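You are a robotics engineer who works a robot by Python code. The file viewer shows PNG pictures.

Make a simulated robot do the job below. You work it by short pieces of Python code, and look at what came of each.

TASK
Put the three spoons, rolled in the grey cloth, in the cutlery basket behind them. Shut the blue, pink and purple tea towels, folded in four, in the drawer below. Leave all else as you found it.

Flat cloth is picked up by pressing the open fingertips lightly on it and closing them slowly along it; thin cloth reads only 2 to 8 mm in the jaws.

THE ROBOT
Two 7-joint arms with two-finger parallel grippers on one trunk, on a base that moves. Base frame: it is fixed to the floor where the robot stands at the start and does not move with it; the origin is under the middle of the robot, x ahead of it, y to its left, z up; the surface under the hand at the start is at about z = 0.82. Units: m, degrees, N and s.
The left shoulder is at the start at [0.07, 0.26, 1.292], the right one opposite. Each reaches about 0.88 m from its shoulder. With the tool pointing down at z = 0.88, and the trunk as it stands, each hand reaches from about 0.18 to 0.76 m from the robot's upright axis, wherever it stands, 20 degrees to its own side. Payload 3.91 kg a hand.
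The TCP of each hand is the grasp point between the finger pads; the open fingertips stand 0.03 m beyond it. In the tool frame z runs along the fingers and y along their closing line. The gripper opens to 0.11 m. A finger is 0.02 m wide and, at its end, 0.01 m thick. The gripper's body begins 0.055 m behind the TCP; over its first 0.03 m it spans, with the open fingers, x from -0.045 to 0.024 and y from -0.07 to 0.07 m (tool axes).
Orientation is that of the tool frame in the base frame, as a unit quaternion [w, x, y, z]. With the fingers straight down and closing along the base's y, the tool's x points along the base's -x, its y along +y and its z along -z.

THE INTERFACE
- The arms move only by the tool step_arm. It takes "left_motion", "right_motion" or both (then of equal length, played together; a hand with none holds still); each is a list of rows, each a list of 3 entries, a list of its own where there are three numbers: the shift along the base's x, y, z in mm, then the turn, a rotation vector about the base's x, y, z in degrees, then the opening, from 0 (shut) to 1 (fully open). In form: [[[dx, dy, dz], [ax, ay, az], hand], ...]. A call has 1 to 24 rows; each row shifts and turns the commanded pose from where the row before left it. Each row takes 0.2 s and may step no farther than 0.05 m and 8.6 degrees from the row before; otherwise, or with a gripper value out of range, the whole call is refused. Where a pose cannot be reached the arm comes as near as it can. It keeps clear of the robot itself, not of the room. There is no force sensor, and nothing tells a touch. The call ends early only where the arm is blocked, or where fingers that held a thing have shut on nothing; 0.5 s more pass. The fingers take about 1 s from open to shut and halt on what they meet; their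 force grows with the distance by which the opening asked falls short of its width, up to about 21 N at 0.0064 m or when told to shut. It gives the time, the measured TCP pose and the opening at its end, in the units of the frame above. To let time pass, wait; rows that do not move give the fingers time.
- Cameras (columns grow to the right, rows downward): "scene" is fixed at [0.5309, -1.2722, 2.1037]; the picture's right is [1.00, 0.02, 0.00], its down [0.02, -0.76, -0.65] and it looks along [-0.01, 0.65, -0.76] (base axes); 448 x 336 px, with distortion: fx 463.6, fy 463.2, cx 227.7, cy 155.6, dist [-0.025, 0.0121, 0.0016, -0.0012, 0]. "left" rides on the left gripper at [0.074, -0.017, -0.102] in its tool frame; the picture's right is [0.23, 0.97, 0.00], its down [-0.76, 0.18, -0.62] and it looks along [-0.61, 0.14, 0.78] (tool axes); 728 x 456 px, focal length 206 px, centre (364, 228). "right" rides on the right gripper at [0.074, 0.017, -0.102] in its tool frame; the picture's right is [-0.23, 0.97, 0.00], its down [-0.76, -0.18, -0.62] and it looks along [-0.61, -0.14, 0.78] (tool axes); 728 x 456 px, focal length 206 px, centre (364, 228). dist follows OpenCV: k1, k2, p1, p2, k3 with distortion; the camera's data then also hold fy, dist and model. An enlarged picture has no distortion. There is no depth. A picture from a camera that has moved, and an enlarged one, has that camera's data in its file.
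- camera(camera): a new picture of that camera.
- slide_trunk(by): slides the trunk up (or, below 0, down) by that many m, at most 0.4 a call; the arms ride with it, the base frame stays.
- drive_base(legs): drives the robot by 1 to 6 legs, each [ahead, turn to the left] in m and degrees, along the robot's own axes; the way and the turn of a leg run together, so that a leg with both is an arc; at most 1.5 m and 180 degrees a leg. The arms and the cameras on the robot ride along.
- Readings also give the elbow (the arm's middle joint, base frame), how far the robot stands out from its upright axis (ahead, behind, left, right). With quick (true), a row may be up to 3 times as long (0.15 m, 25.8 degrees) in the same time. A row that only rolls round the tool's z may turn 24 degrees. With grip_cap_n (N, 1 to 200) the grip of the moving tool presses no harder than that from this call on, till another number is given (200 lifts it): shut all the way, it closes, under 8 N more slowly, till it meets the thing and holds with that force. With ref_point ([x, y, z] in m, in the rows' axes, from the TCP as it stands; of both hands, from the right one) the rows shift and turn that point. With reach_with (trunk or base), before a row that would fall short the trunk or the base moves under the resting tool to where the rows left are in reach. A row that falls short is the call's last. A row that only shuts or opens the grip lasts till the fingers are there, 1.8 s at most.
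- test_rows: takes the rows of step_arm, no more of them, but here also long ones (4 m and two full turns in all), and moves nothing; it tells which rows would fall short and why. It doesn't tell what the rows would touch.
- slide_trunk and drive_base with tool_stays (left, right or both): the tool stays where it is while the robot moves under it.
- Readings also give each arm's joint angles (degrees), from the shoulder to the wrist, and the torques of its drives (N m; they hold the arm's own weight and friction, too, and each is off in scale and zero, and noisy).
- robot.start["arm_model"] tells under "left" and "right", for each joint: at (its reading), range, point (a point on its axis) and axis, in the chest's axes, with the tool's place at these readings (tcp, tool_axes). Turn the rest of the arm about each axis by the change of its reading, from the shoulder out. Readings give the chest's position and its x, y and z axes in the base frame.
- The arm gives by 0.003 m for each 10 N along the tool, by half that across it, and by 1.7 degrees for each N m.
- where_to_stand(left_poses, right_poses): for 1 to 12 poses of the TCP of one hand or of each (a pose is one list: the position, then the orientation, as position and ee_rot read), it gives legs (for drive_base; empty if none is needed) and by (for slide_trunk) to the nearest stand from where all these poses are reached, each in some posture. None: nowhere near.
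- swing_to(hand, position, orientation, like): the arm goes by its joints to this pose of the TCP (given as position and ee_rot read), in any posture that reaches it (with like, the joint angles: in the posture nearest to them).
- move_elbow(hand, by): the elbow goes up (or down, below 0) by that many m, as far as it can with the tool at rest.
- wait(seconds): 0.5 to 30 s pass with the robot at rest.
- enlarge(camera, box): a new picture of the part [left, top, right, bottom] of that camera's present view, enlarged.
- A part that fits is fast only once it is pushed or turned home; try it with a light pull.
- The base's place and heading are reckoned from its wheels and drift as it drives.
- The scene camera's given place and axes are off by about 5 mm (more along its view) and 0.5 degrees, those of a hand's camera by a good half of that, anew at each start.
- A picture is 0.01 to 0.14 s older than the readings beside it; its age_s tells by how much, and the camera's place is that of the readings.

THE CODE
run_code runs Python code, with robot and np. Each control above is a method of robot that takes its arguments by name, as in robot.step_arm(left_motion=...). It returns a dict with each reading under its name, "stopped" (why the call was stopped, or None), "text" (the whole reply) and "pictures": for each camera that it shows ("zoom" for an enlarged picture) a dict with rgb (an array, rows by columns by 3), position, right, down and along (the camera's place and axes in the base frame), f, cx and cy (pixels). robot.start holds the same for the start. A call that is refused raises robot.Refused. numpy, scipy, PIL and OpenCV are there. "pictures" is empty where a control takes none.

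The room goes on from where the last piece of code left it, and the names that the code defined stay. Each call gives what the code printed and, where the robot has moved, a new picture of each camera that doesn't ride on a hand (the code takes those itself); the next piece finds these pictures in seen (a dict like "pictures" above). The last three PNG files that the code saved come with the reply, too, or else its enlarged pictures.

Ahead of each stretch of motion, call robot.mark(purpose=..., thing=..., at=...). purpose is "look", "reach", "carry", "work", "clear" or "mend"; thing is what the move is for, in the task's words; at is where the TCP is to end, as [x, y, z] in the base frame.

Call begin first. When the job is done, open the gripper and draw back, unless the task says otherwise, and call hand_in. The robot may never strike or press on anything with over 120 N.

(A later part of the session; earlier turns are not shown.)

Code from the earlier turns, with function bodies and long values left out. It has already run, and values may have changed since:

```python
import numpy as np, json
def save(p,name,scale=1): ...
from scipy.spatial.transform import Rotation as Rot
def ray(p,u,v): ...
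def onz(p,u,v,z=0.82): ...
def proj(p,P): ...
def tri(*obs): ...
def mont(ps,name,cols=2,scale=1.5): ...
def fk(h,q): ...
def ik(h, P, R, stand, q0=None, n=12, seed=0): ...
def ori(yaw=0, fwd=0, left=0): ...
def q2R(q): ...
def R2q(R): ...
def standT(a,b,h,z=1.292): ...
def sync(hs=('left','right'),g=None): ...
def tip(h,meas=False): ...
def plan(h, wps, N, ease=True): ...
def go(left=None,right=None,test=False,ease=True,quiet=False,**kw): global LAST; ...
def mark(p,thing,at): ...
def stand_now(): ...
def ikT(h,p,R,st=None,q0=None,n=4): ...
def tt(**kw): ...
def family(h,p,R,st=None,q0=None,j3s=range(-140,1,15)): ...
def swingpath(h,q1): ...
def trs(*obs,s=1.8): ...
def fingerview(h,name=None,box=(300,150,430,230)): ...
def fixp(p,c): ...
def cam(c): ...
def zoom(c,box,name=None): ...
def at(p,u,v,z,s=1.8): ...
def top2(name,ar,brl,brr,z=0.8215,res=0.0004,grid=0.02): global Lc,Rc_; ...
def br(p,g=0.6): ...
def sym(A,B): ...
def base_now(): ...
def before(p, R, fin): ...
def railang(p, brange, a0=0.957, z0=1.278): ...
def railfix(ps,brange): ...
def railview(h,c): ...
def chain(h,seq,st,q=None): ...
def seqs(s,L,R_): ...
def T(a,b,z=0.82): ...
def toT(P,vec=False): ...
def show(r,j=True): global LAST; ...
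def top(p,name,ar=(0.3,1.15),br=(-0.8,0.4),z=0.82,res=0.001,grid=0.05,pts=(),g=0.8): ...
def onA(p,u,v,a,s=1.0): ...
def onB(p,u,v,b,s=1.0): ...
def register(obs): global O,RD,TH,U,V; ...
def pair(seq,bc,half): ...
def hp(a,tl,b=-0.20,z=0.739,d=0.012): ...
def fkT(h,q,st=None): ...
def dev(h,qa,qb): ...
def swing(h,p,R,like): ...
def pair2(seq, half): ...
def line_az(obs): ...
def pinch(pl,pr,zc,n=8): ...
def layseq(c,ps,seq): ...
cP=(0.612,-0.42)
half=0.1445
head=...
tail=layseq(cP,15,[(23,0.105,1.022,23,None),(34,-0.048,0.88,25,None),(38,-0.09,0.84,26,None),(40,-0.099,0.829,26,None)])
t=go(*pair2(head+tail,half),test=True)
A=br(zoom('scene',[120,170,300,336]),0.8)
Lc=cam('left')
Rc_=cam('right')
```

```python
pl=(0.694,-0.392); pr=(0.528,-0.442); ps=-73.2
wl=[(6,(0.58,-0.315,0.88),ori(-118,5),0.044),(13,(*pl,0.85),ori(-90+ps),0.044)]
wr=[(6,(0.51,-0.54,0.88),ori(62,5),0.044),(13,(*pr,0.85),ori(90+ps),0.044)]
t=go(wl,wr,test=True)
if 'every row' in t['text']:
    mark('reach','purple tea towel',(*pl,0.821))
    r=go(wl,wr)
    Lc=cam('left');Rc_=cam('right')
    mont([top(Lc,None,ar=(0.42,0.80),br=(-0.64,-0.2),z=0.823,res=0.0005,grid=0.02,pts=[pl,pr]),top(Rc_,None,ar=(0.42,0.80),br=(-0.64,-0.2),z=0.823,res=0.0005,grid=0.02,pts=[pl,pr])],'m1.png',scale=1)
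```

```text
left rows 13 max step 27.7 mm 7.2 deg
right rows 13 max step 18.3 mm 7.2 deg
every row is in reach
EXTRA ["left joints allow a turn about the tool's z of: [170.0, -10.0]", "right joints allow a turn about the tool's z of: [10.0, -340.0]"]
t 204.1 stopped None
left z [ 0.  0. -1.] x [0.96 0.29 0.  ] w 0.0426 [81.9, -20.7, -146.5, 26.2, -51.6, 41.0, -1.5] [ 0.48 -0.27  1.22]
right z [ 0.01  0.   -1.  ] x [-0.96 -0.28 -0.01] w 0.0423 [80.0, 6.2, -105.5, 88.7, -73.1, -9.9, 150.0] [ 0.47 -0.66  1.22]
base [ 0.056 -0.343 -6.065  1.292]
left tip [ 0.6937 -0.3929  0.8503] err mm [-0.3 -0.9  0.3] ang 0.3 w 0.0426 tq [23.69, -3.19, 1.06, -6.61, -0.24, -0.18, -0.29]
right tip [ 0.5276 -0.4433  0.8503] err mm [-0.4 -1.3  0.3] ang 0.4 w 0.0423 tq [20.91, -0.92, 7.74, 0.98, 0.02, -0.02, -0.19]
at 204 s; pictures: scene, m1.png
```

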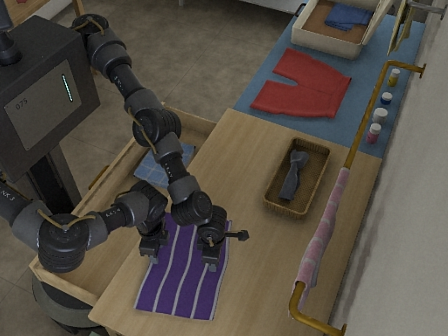

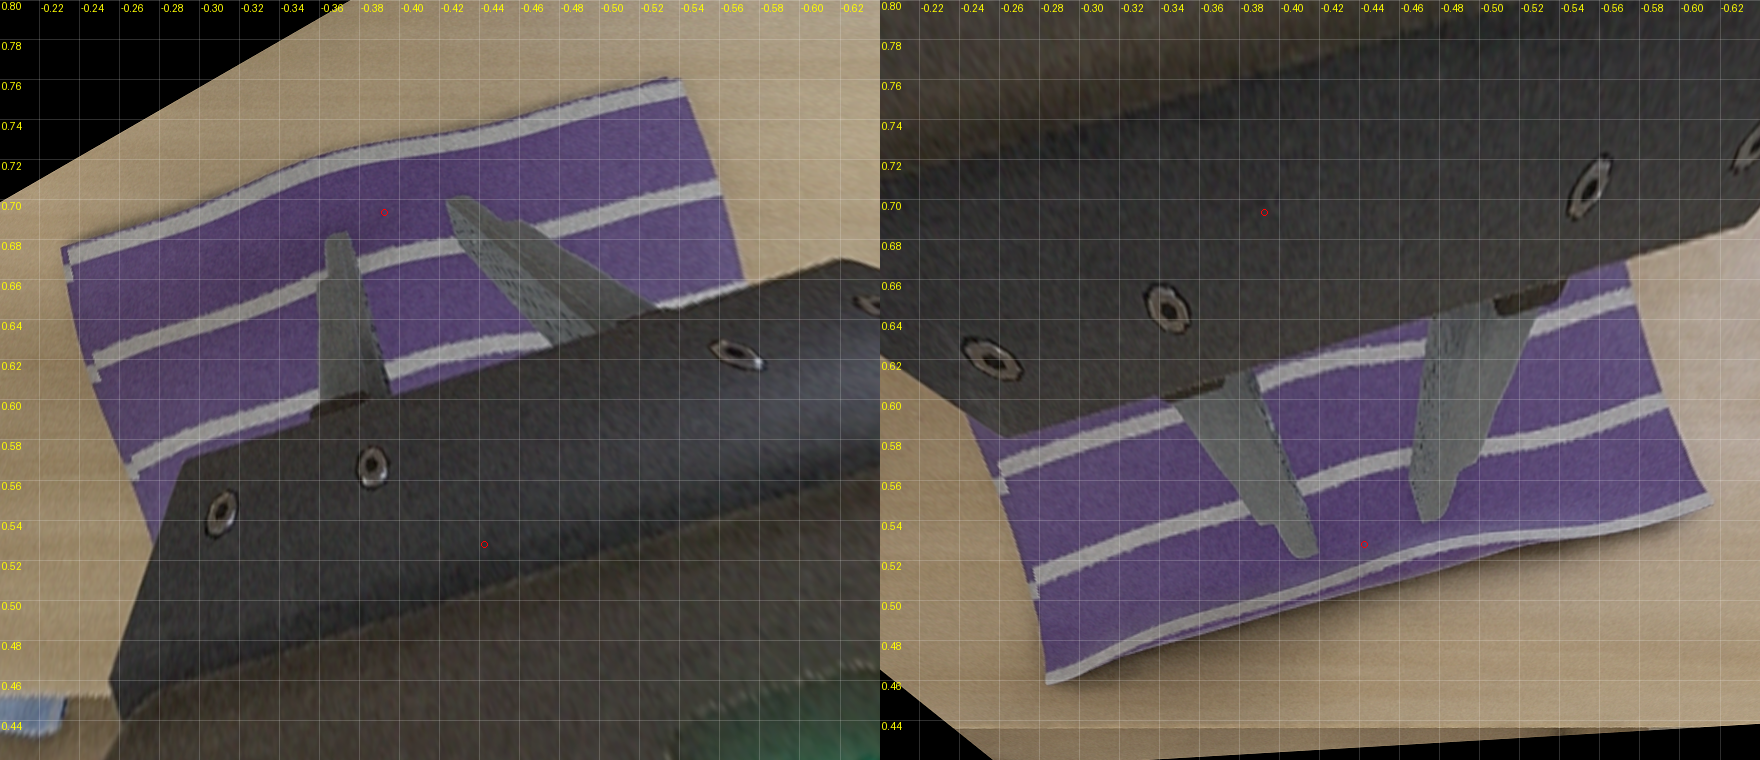

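```python
pl=(0.694,-0.394); pr=(0.528,-0.4425)
txt=tt(left=[(5,(*pl,0.821),None,None)],right=[(5,(*pr,0.821),None,None)]); print(txt)
if 'every row' in txt:
    mark('work','purple tea towel',(*pl,0.821))
    r=pinch(pl,pr,0.8213,n=9); show(r)
    mont([br(zoom('left',[200,40,540,260]),0.8),br(zoom('right',[200,40,540,260]),0.8)],'m1.png',scale=1.2)
```

```text
left hand would fall short: row 2, 5 (row 2: the arm would meet the other arm; short by 0.003 m and 0.0 degrees; another posture of the arm reaches the last pose; with reach_with the robot looks for a place from which the rows are in reach)
at 204 s; pictures: scene
```

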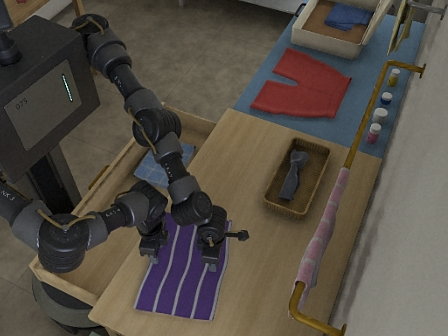

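```python
Rz=Rot.from_euler('z',ps,degrees=True); nn=np.array([-np.sin(np.radians(ps)),np.cos(np.radians(ps))])
for lr,dr,ll in [(0,0.004,0),(4,0.002,0),(7,0.0,0),(7,0.003,2)]:
    q=np.array(pr)-dr*nn
    print(lr,dr,ll,tt(left=[(5,(*pl,0.821),Rz*ori(-90,0,-ll),None)],right=[(3,(*q,0.83),Rz*ori(90,0,lr),None),(5,(*q,0.821),None,None)])[:200])
```

```text
0 0.004 0 left hand would fall short: row 3, 5 (row 3: joint 3 at its end (1 is at the shoulder); short by 0.008 m and 0.0 degrees; another posture of the arm reaches the last pose; with reach_with the robot lo
4 0.002 0 left hand would fall short: row 3, 5 (row 3: joint 3 at its end (1 is at the shoulder); short by 0.008 m and 0.0 degrees; another posture of the arm reaches the last pose; with reach_with the robot lo
7 0.0 0 left hand would fall short: row 3, 5 (row 3: joint 3 at its end (1 is at the shoulder); short by 0.008 m and 0.0 degrees; another posture of the arm reaches the last pose; with reach_with the robot lo
7 0.003 2 left hand would fall short: row 2, 3, 4 (row 2: joint 3 at its end (1 is at the shoulder); short by 0.006 m and 0.0 degrees; another posture of the arm reaches the last pose; with reach_with the robot
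at 204 s; pictures: scene
```

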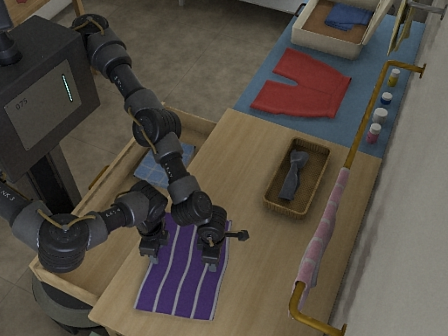

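```python
r=robot.slide_trunk(by=-0.05,tool_stays='both'); show(r); print(r['text'][-60:]); print(tip('left',True),tip('right',True)); sync()
pr=tuple(np.array(pr)-0.003*nn)
txt=tt(left=[(5,(*pl,0.821),Rz*ori(-90),None)],right=[(5,(*pr,0.821),Rz*ori(90),None)]); print(txt)
```

```text
t 205.3 stopped None
left z [ 0.  0. -1.] x [0.96 0.29 0.01] w 0.0426 [89.9, -17.1, -137.4, 37.0, -56.9, 35.6, -2.0] [ 0.49 -0.26  1.22]
right z [ 0.01  0.   -1.  ] x [-0.96 -0.29 -0.01] w 0.0423 [85.7, 7.0, -103.5, 94.1, -76.3, -5.7, 154.4] [ 0.47 -0.66  1.21]
base [ 0.056 -0.342 -6.065  1.242]
24, -0.0004], [0.5024, 0.8647, 0.0], [0.0004, -0.0002, 1.0]]
[ 0.69392573 -0.39275677  0.8510006 ] [ 0.52830198 -0.44298973  0.8513006 ]
every row is in reach
at 205 s; pictures: scene
```

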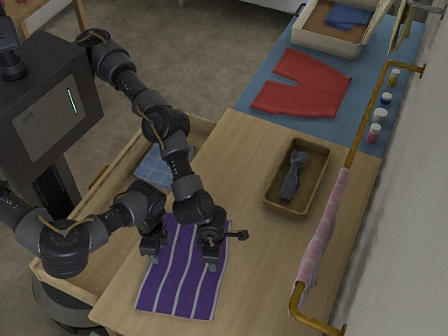

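```python
mark('work','purple tea towel',(*pl,0.821))
r=pinch(pl,pr,0.8214,n=9)
mont([br(zoom('left',[200,40,540,260]),0.8),br(zoom('right',[200,40,540,260]),0.8)],'m1.png',scale=1.2)
```

```text
EXTRA ["left joints allow a turn about the tool's z of: [170.0, -30.0]", "right joints allow a turn about the tool's z of: [20.0, -340.0]"]
left tip [ 0.6943 -0.3943  0.8225] err mm [ 0.3 -0.3  1.1] ang 0.5 w 0.0021 tq [22.12, -2.98, 1.77, -4.47, -0.1, -0.17, -0.26]
right tip [ 0.5243 -0.4431  0.8227] err mm [-0.8  0.2  1.3] ang 0.1 w 0.0021 tq [20.22, -0.6, 7.2, 0.87, -0.05, 0.16, -0.11]
at 212 s; pictures: scene, m1.png
```

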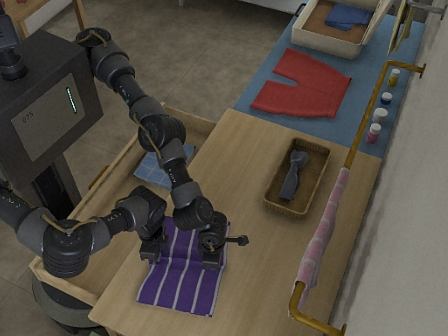

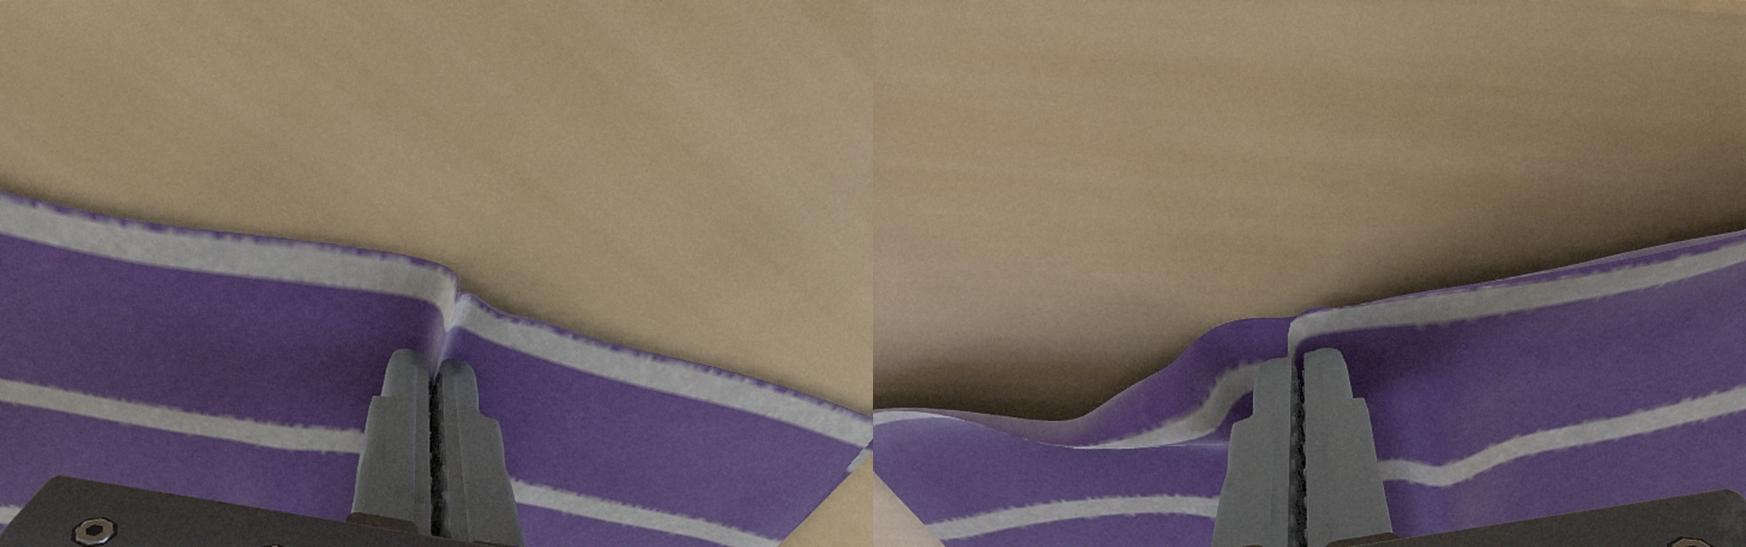

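```python
mont([br(zoom('left',[320,120,420,200]),0.7),br(zoom('right',[310,120,410,200]),0.7),br(zoom('scene',[130,260,230,325]),0.7),br(zoom('scene',[150,205,240,270]),0.7)],'m1.png',scale=1.2)
Lc=cam('left');Rc_=cam('right')
mont([top(Lc,None,ar=(0.42,0.80),br=(-0.64,-0.2),z=0.823,res=0.0005,grid=0.02),top(Rc_,None,ar=(0.42,0.80),br=(-0.64,-0.2),z=0.823,res=0.0005,grid=0.02)],'m2.png',scale=1)
```

```text
at 212 s; pictures: m1.png, m2.png
```

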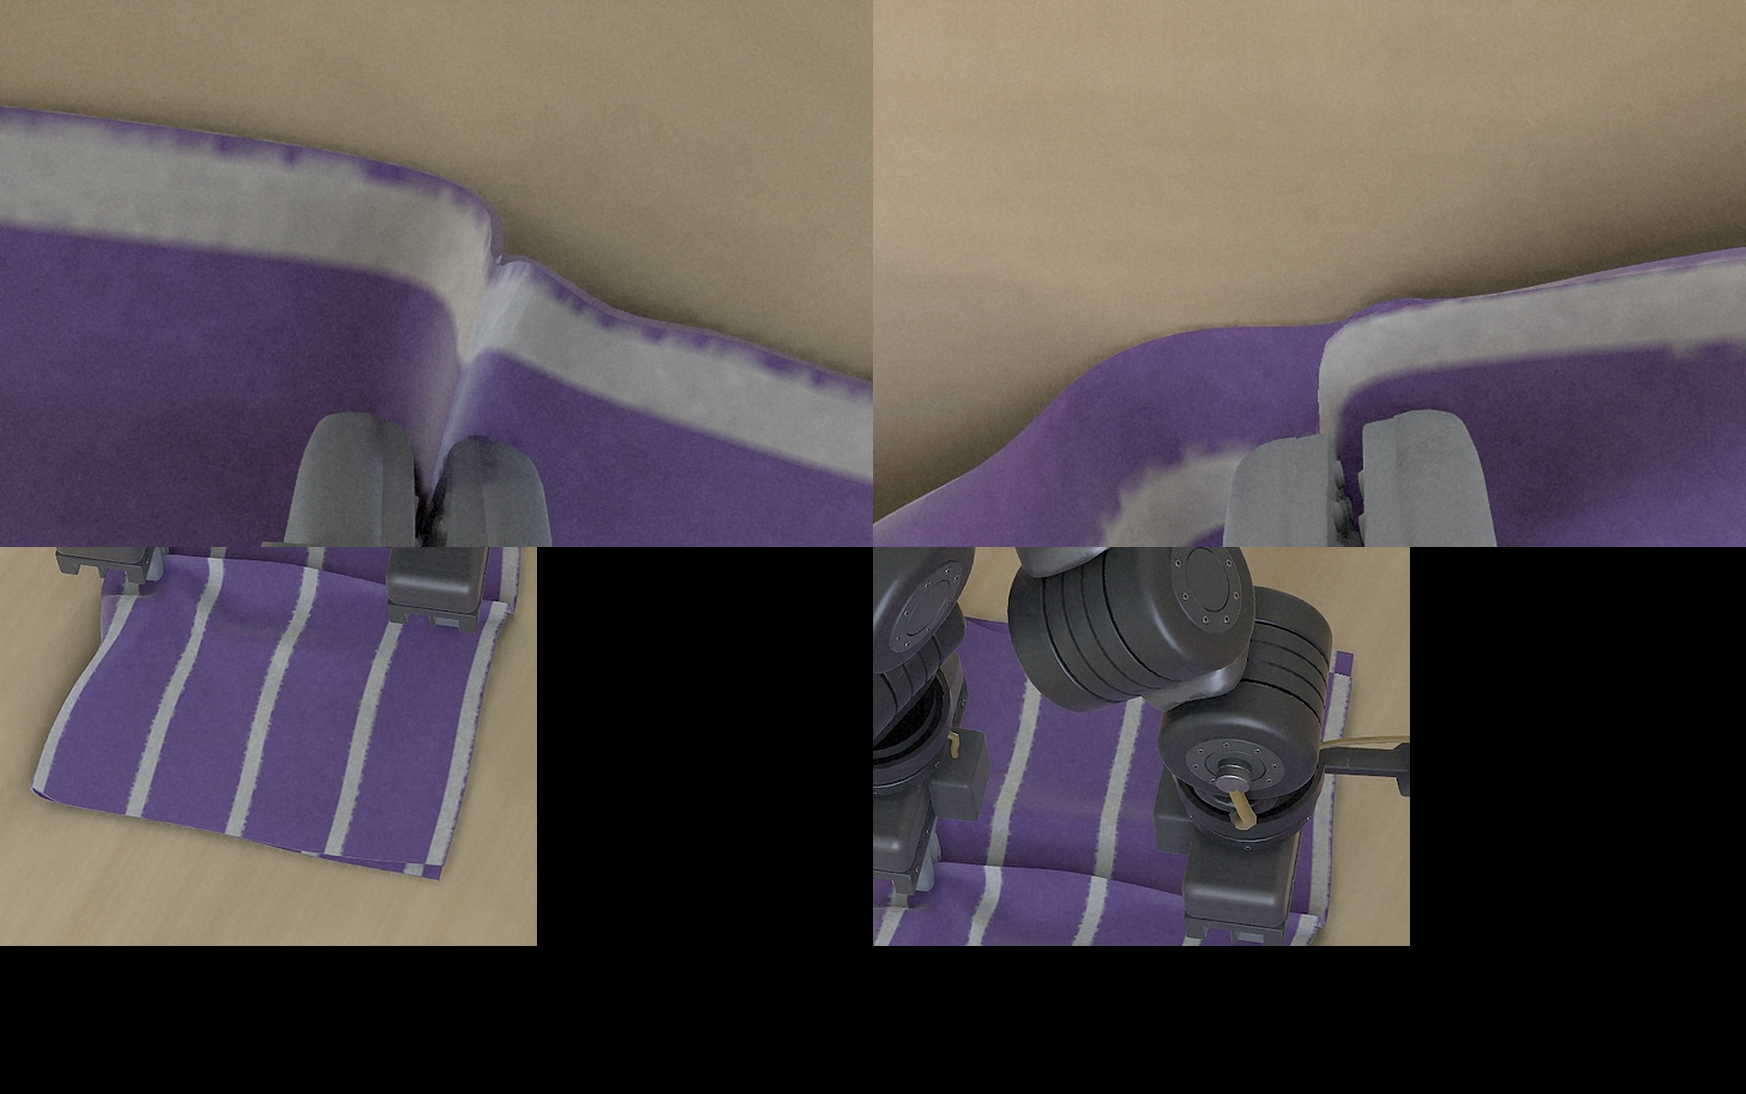

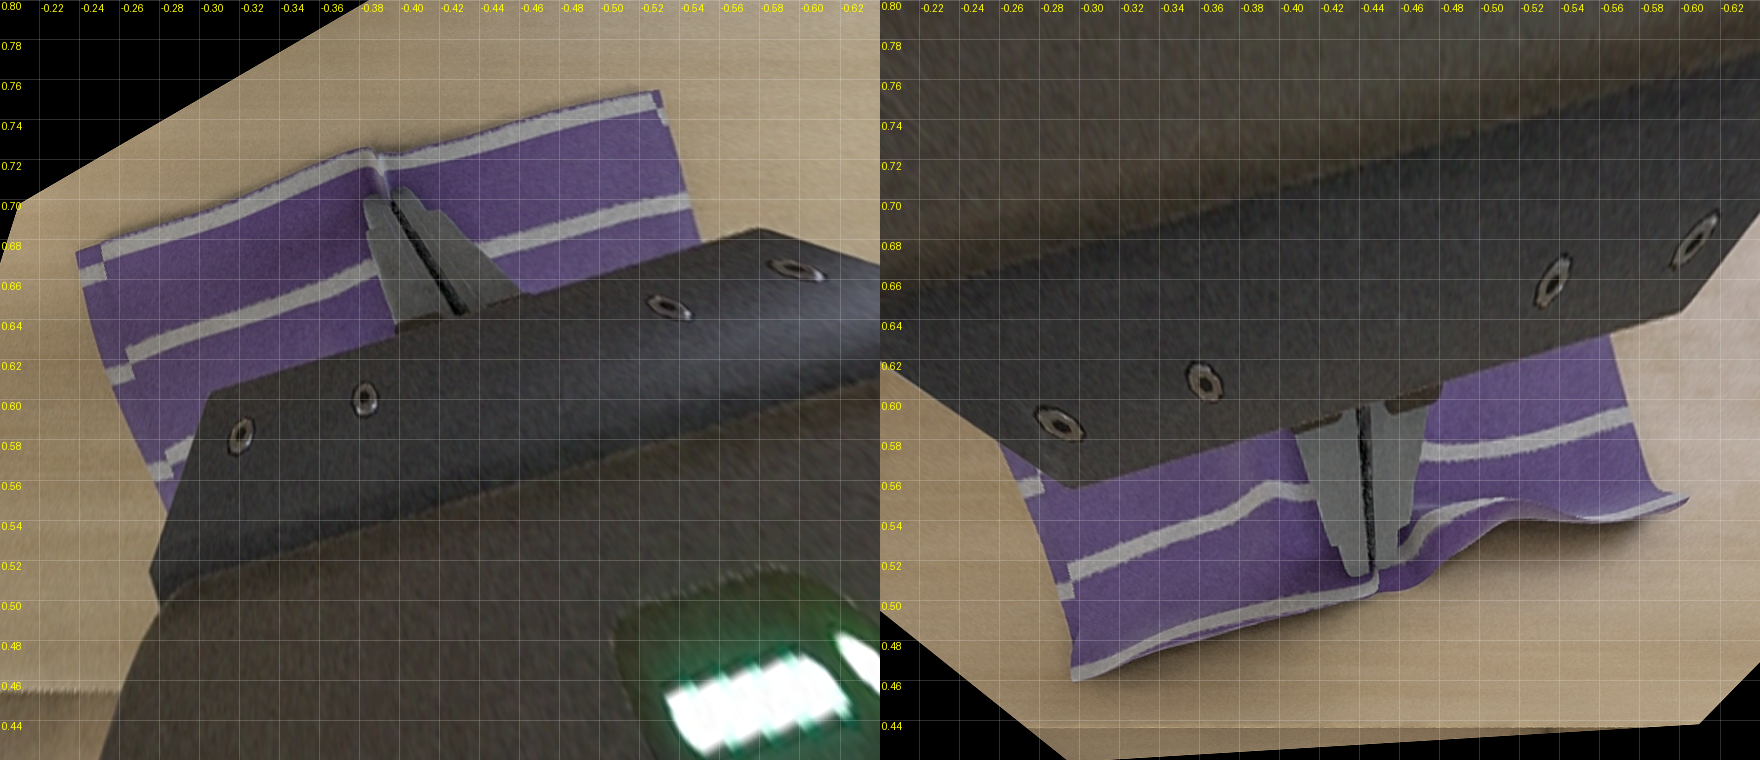

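```python
mark('carry','purple tea towel',(0.25,-0.48,0.71))
r=go([(2,(*pl,0.829),None,None),(5,(*pl,0.856),None,None)],[(2,(*pr,0.829),None,None),(5,(*pr,0.856),None,None)],quiet=True)
mont([br(zoom('left',[260,80,480,230]),0.7),br(zoom('right',[260,80,480,230]),0.7),br(zoom('scene',[130,250,240,325]),0.7),br(zoom('scene',[150,195,260,270]),0.7)],'m1.png',scale=1.2)
```

```text
EXTRA ["left joints allow a turn about the tool's z of: [180.0, -60.0]", "right joints allow a turn about the tool's z of: [20.0, -340.0]"]
left tip [ 0.6934 -0.3936  0.855 ] err mm [-0.6  0.4 -1. ] ang 0.6 w 0.0021 tq [24.6, -2.73, 2.44, -5.88, -0.05, -0.31, -0.2]
right tip [ 0.524  -0.4439  0.856 ] err mm [-1.1 -0.6  0. ] ang 0.2 w 0.0018 tq [21.45, -0.47, 7.98, 0.13, -0.11, 0.05, -0.1]
at 214 s; pictures: scene, m1.png
```

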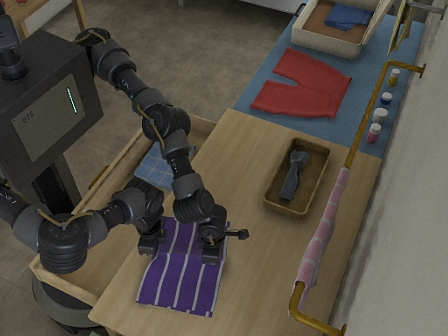

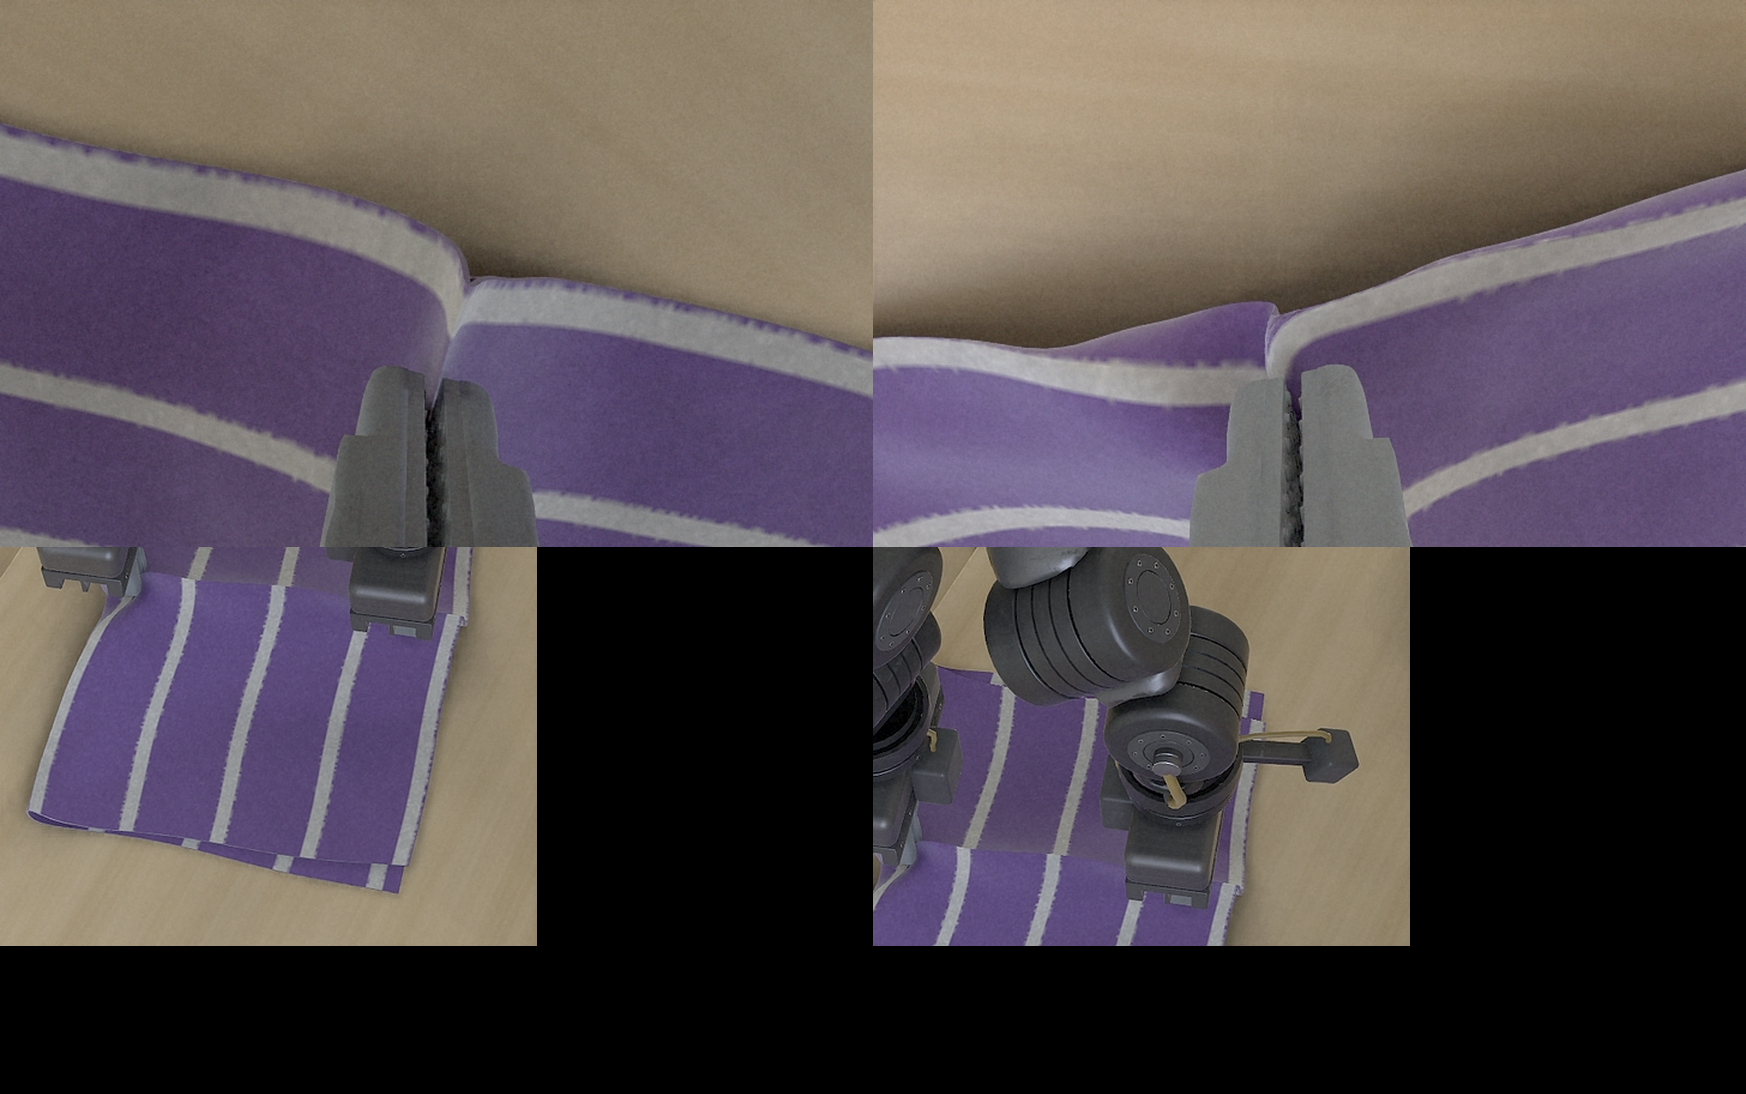

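```python
mark('mend','purple tea towel',(*pl,0.821))
def seq2(s): return [(t,(*pl,z),None,g) for t,z,g in s],[(t,(*pr,z),None,g) for t,z,g in s]
r=go(*seq2([(4,0.826,None),(6,0.8218,None),(7,0.8217,None),(14,0.8215,0.046)]),quiet=True,ease=False)
Lc=cam('left');Rc_=cam('right')
mont([top(Lc,None,ar=(0.42,0.80),br=(-0.64,-0.2),z=0.823,res=0.0005,grid=0.02),top(Rc_,None,ar=(0.42,0.80),br=(-0.64,-0.2),z=0.823,res=0.0005,grid=0.02),br(zoom('left',[260,80,480,230]),0.7),br(zoom('right',[260,80,480,230]),0.7)],'m2.png',scale=1)
```

```text
EXTRA ["left joints allow a turn about the tool's z of: [180.0, -30.0]", "right joints allow a turn about the tool's z of: [20.0, -340.0]"]
left tip [ 0.6939 -0.3941  0.8226] err mm [-0.1 -0.1  1.1] ang 0.3 w 0.0453 tq [21.95, -2.64, 0.95, -5.06, 0.0, -0.2, -0.27]
right tip [ 0.5246 -0.4441  0.8227] err mm [-0.5 -0.8  1.2] ang 0.3 w 0.0456 tq [19.83, -0.79, 7.23, 0.58, 0.1, 0.21, -0.13]
at 219 s; pictures: scene, m2.png
```

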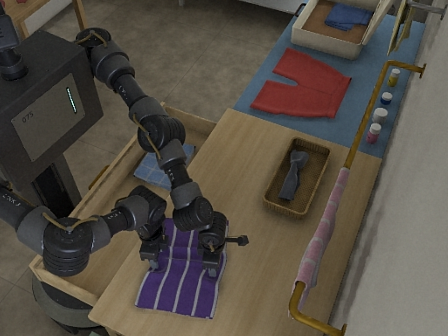

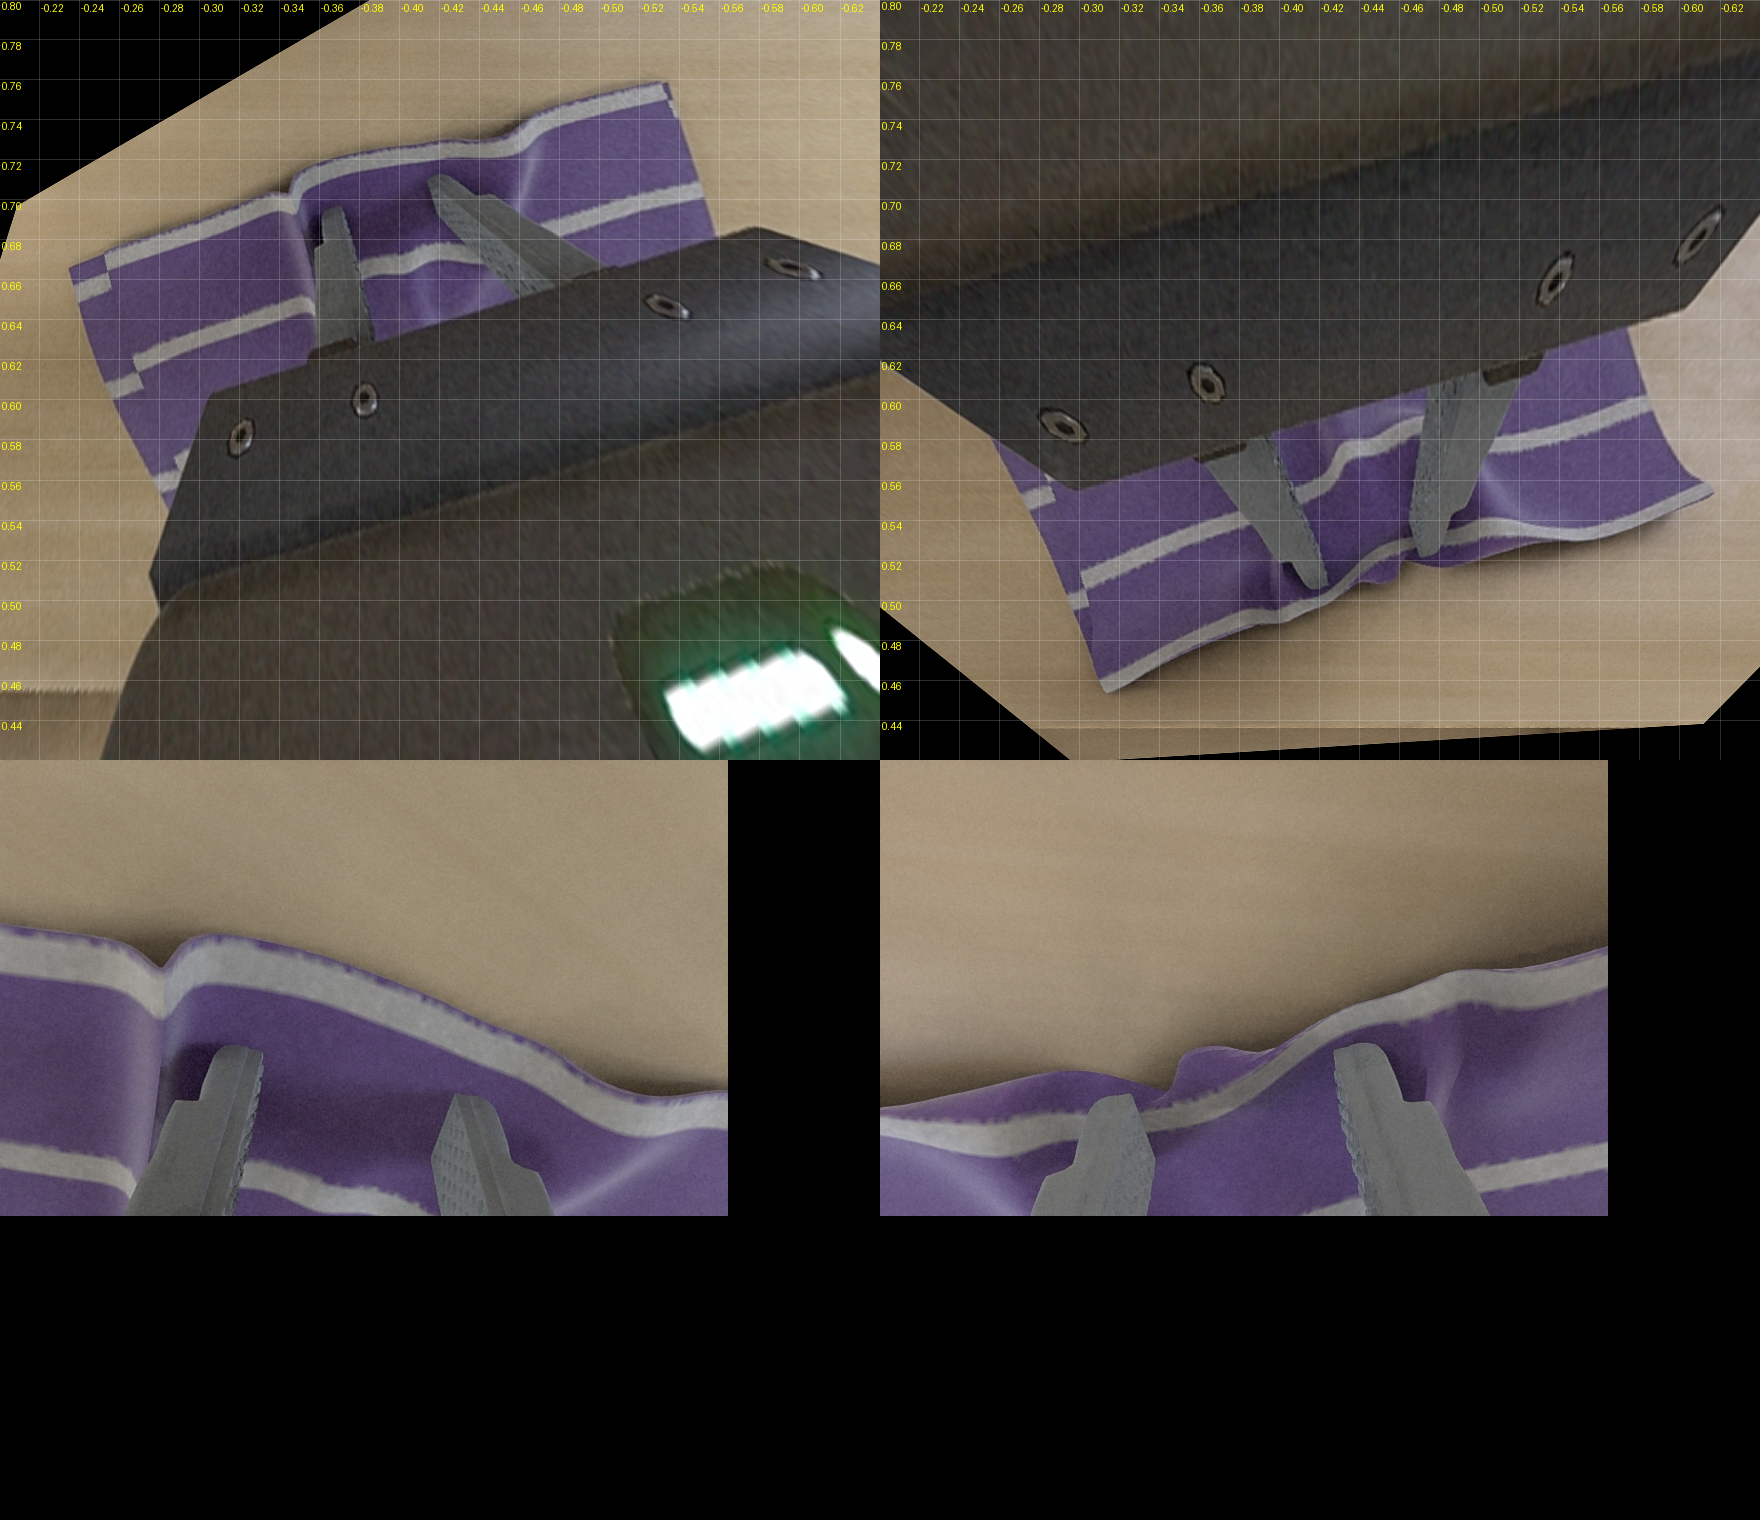

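```python
r=go(*seq2([(2,0.8188,None),(3,0.8187,None),(13,0.8185,0.0),(15,0.8190,0.0)]),quiet=True,ease=False)
Lc=cam('left');Rc_=cam('right')
mont([top(Lc,None,ar=(0.42,0.80),br=(-0.64,-0.2),z=0.823,res=0.0005,grid=0.02),top(Rc_,None,ar=(0.42,0.80),br=(-0.64,-0.2),z=0.823,res=0.0005,grid=0.02),br(zoom('left',[300,100,440,200]),0.7),br(zoom('right',[290,100,430,200]),0.7)],'m2.png',scale=1)
```

```text
EXTRA ["left joints allow a turn about the tool's z of: [170.0, -20.0]", "right joints allow a turn about the tool's z of: [20.0, -340.0]"]
left tip [ 0.6938 -0.3935  0.8223] err mm [-0.2  0.5  3.3] ang 0.5 w 0.0021 tq [20.17, -2.04, 1.41, -4.49, 0.25, -0.24, -0.18]
right tip [ 0.5241 -0.4432  0.8222] err mm [-1.   0.2  3.2] ang 0.2 w 0.0039 tq [18.44, -0.15, 5.8, 0.26, -0.36, 0.12, -0.14]
at 225 s; pictures: scene, m2.png
```

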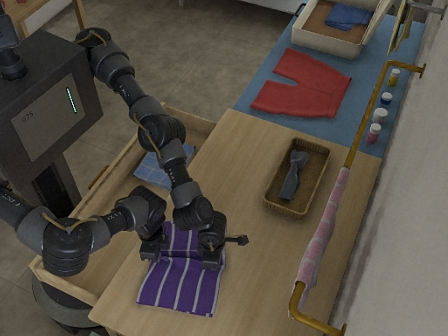

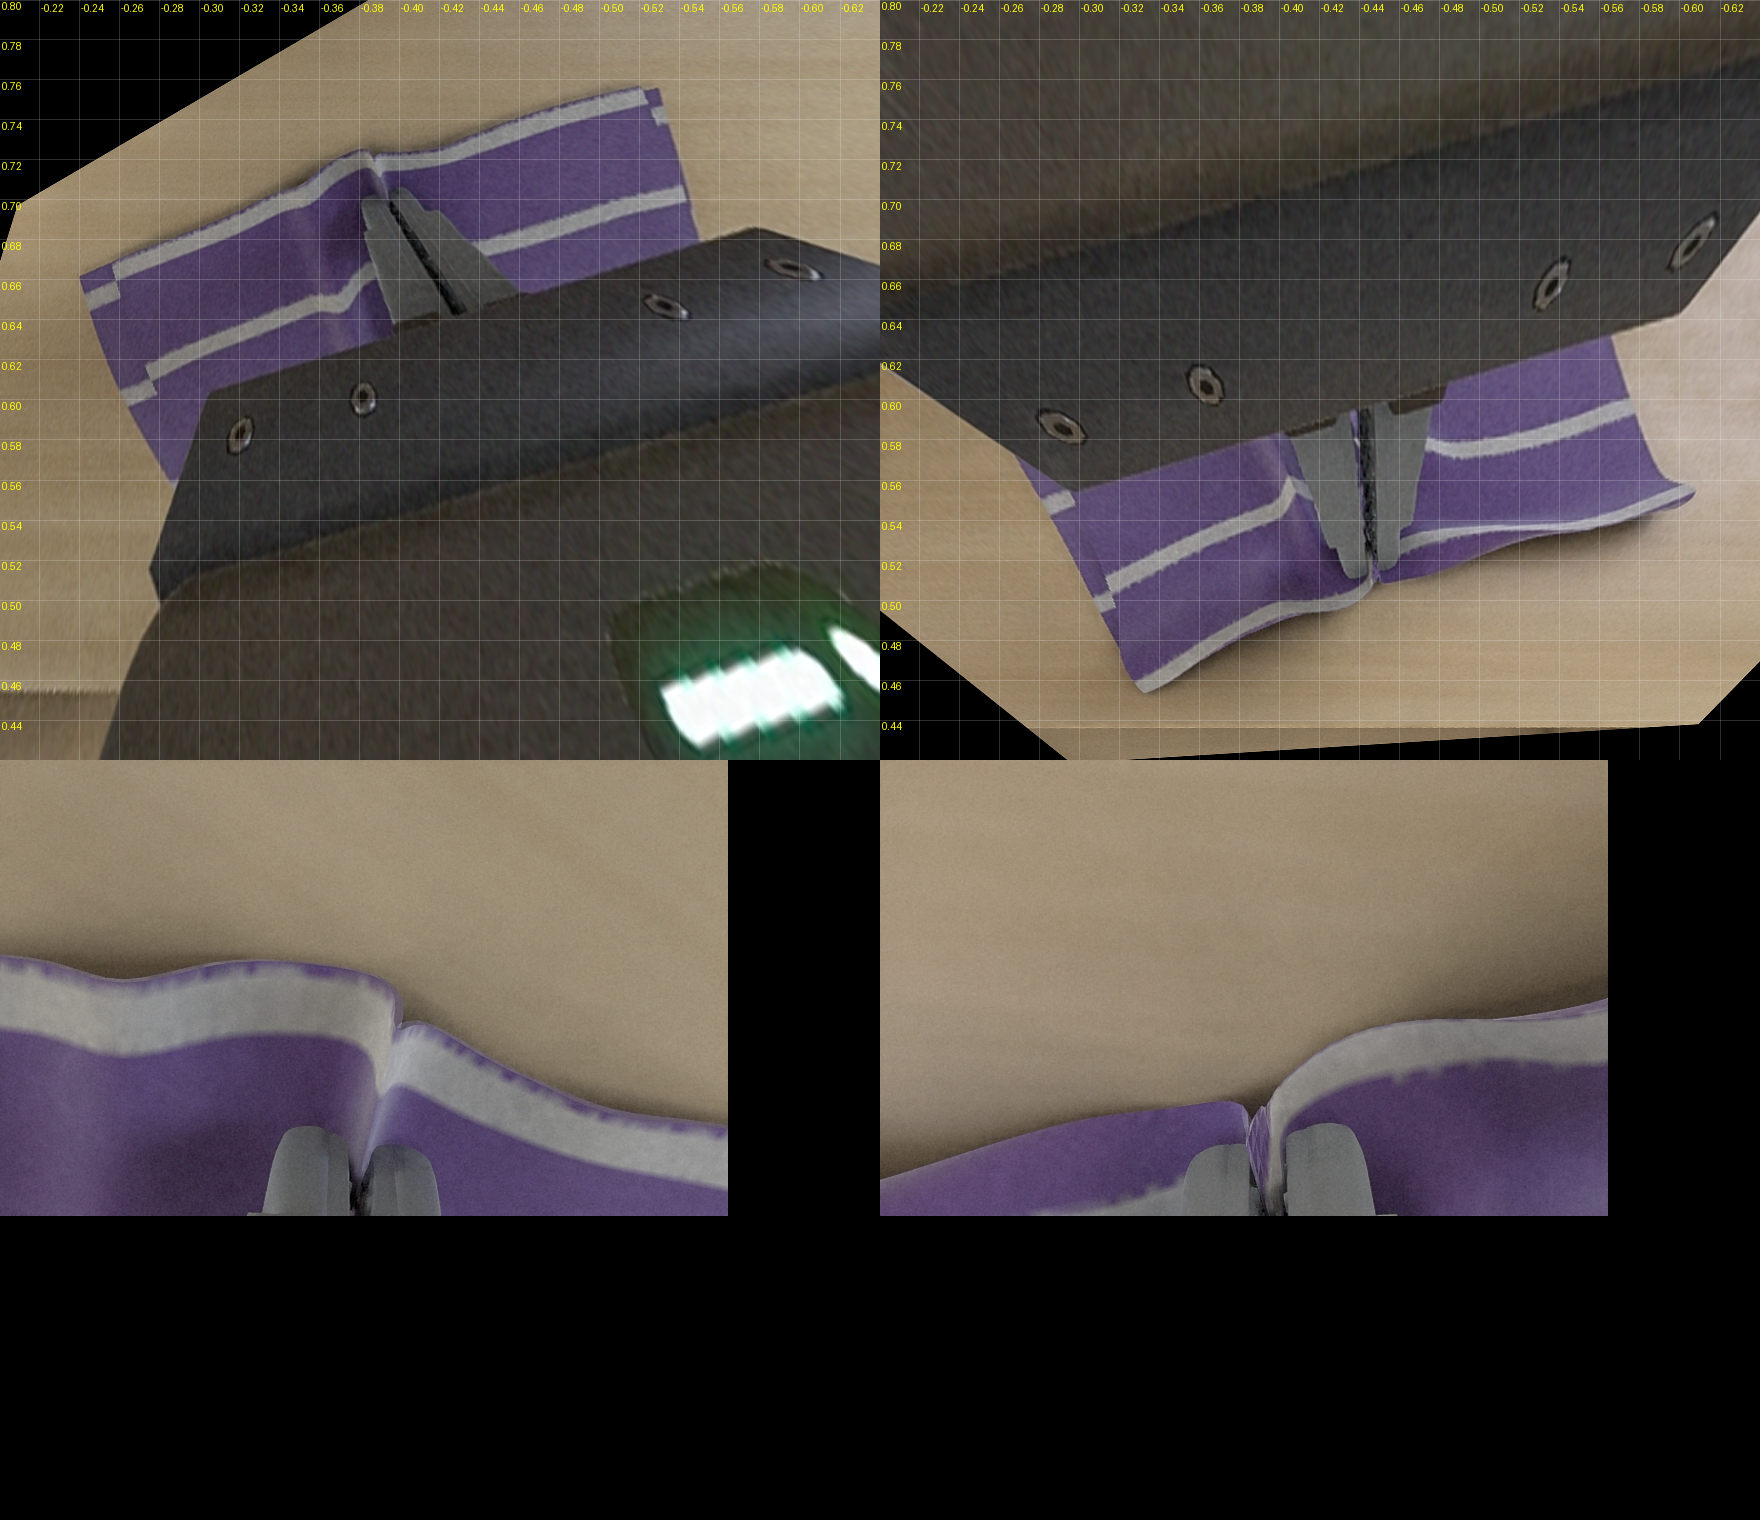

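```python
mark('mend','purple tea towel',(0.71,-0.389,0.821))
r=go([(3,(*pl,0.829),None,None)],[(3,(*pr,0.829),Rz*ori(90,0,8),None)],quiet=True)
r=robot.drive_base(legs=[[0.02,-10]],tool_stays='both'); show(r); print(r['text'][-60:]); print(tip('left',True),tip('right',True)); sync()
q1=np.array(pl)-0.015*nn; q2=np.array(pl)+0.016*nn
print(tt(left=[(4,(*q1,0.828),Rz*ori(-90,0,-9),None),(8,(*q2,0.83),None,0.046),(11,(*q2,0.821),None,None)]))
```

```text
EXTRA ["left joints allow a turn about the tool's z of: [180.0, -180.0]", "right joints allow a turn about the tool's z of: [10.0, -340.0]"]
left tip [ 0.6943 -0.3941  0.8285] err mm [ 0.3 -0.1 -0.5] ang 0.5 w 0.0021 tq [24.1, -2.82, 1.51, -6.08, -0.01, -0.06, -0.2]
right tip [ 0.5245 -0.4436  0.8289] err mm [-0.6 -0.2 -0.1] ang 0.3 w 0.0039 tq [20.31, -1.01, 7.65, 0.26, 0.02, 0.06, -0.18]
t 228.5 stopped None
left z [ 0. -0. -1.] x [0.96 0.28 0.  ] w 0.0021 [91.3, 5.1, -124.5, 66.0, -58.2, 14.4, 7.2] [ 0.58 -0.21  1.23]
right z [ 0.14  0.04 -0.99] x [-0.95 -0.28 -0.14] w 0.0039 [85.1, -2.9, -109.2, 93.9, -68.0, -13.4, 153.3] [ 0.44 -0.67  1.2 ]
base [  0.076  -0.346 -16.165   1.242]
85, -0.0002], [0.6485, 0.7612, -0.0002], [0.0002, 0.0, 1.0]]
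[ 0.69354371 -0.39636712  0.8287006 ] [ 0.52451896 -0.44510476  0.82859632]
every row is in reach
at 229 s; pictures: scene
```

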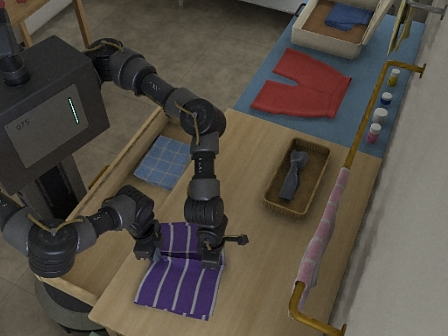

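```python
pl=tuple(tip('left')[:2]); pr=tuple(tip('right')[:2]); q1=np.array(pl)-0.016*nn
r=go([(5,(*q1,0.828),Rz*ori(-90,0,-9),None)],None,quiet=True)
Lc=cam('left')
mont([top(Lc,None,ar=(0.60,0.80),br=(-0.56,-0.22),z=0.822,res=0.0004,grid=0.02),br(zoom('left',[280,80,460,200]),0.7)],'m2.png',scale=1.1)
```

```text
EXTRA ["left joints allow a turn about the tool's z of: [190.0, -190.0]"]
left tip [ 0.6786 -0.4012  0.8283] err mm [ 0.3 -0.2  0.3] ang 0.4 w 0.0021 tq [25.14, -2.34, 4.86, -4.46, -0.08, -0.06, -0.21]
at 230 s; pictures: scene, m2.png
```

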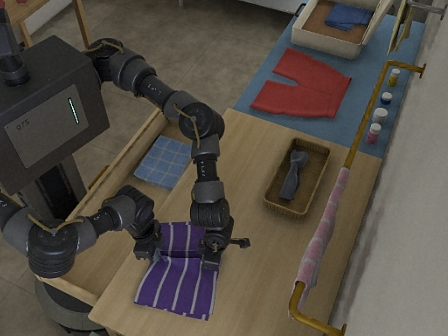

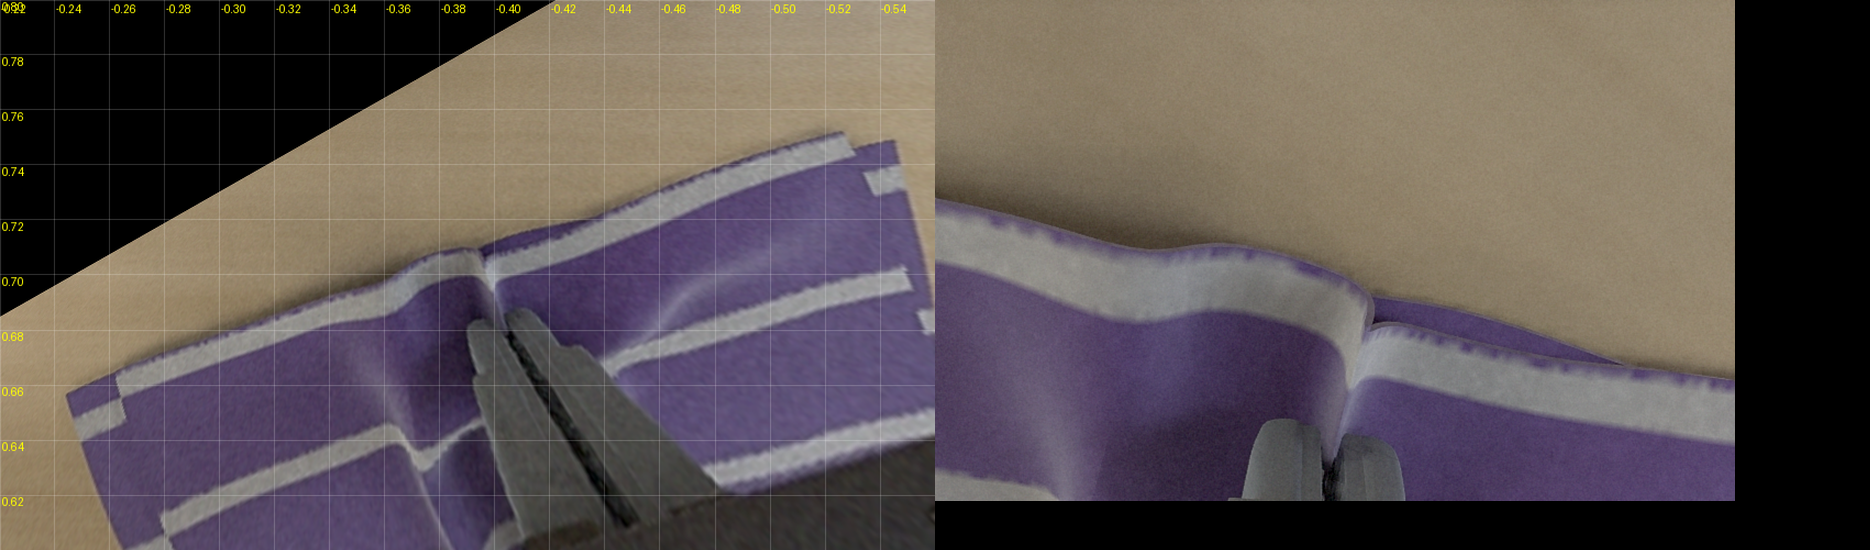

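```python
q1=np.array(pl)-0.034*nn
w=[(5,(*q1,0.8275),Rz*ori(-90,0,-12),None)]
txt=tt(left=w); print(txt)
if 'every' in txt:
    r=go(w,None,quiet=True)
    Lc=cam('left')
    mont([top(Lc,None,ar=(0.60,0.80),br=(-0.56,-0.22),z=0.822,res=0.0004,grid=0.02),br(zoom('left',[280,60,460,200]),0.7)],'m2.png',scale=1.1)
```

```text
every row is in reach
EXTRA ["left joints allow a turn about the tool's z of: [190.0, -180.0]"]
left tip [ 0.6611 -0.4062  0.8274] err mm [ 0.1 -0.  -0.1] ang 0.3 w 0.0021 tq [24.76, -1.83, 5.8, -3.22, -0.08, 0.08, -0.28]
at 232 s; pictures: scene, m2.png
```

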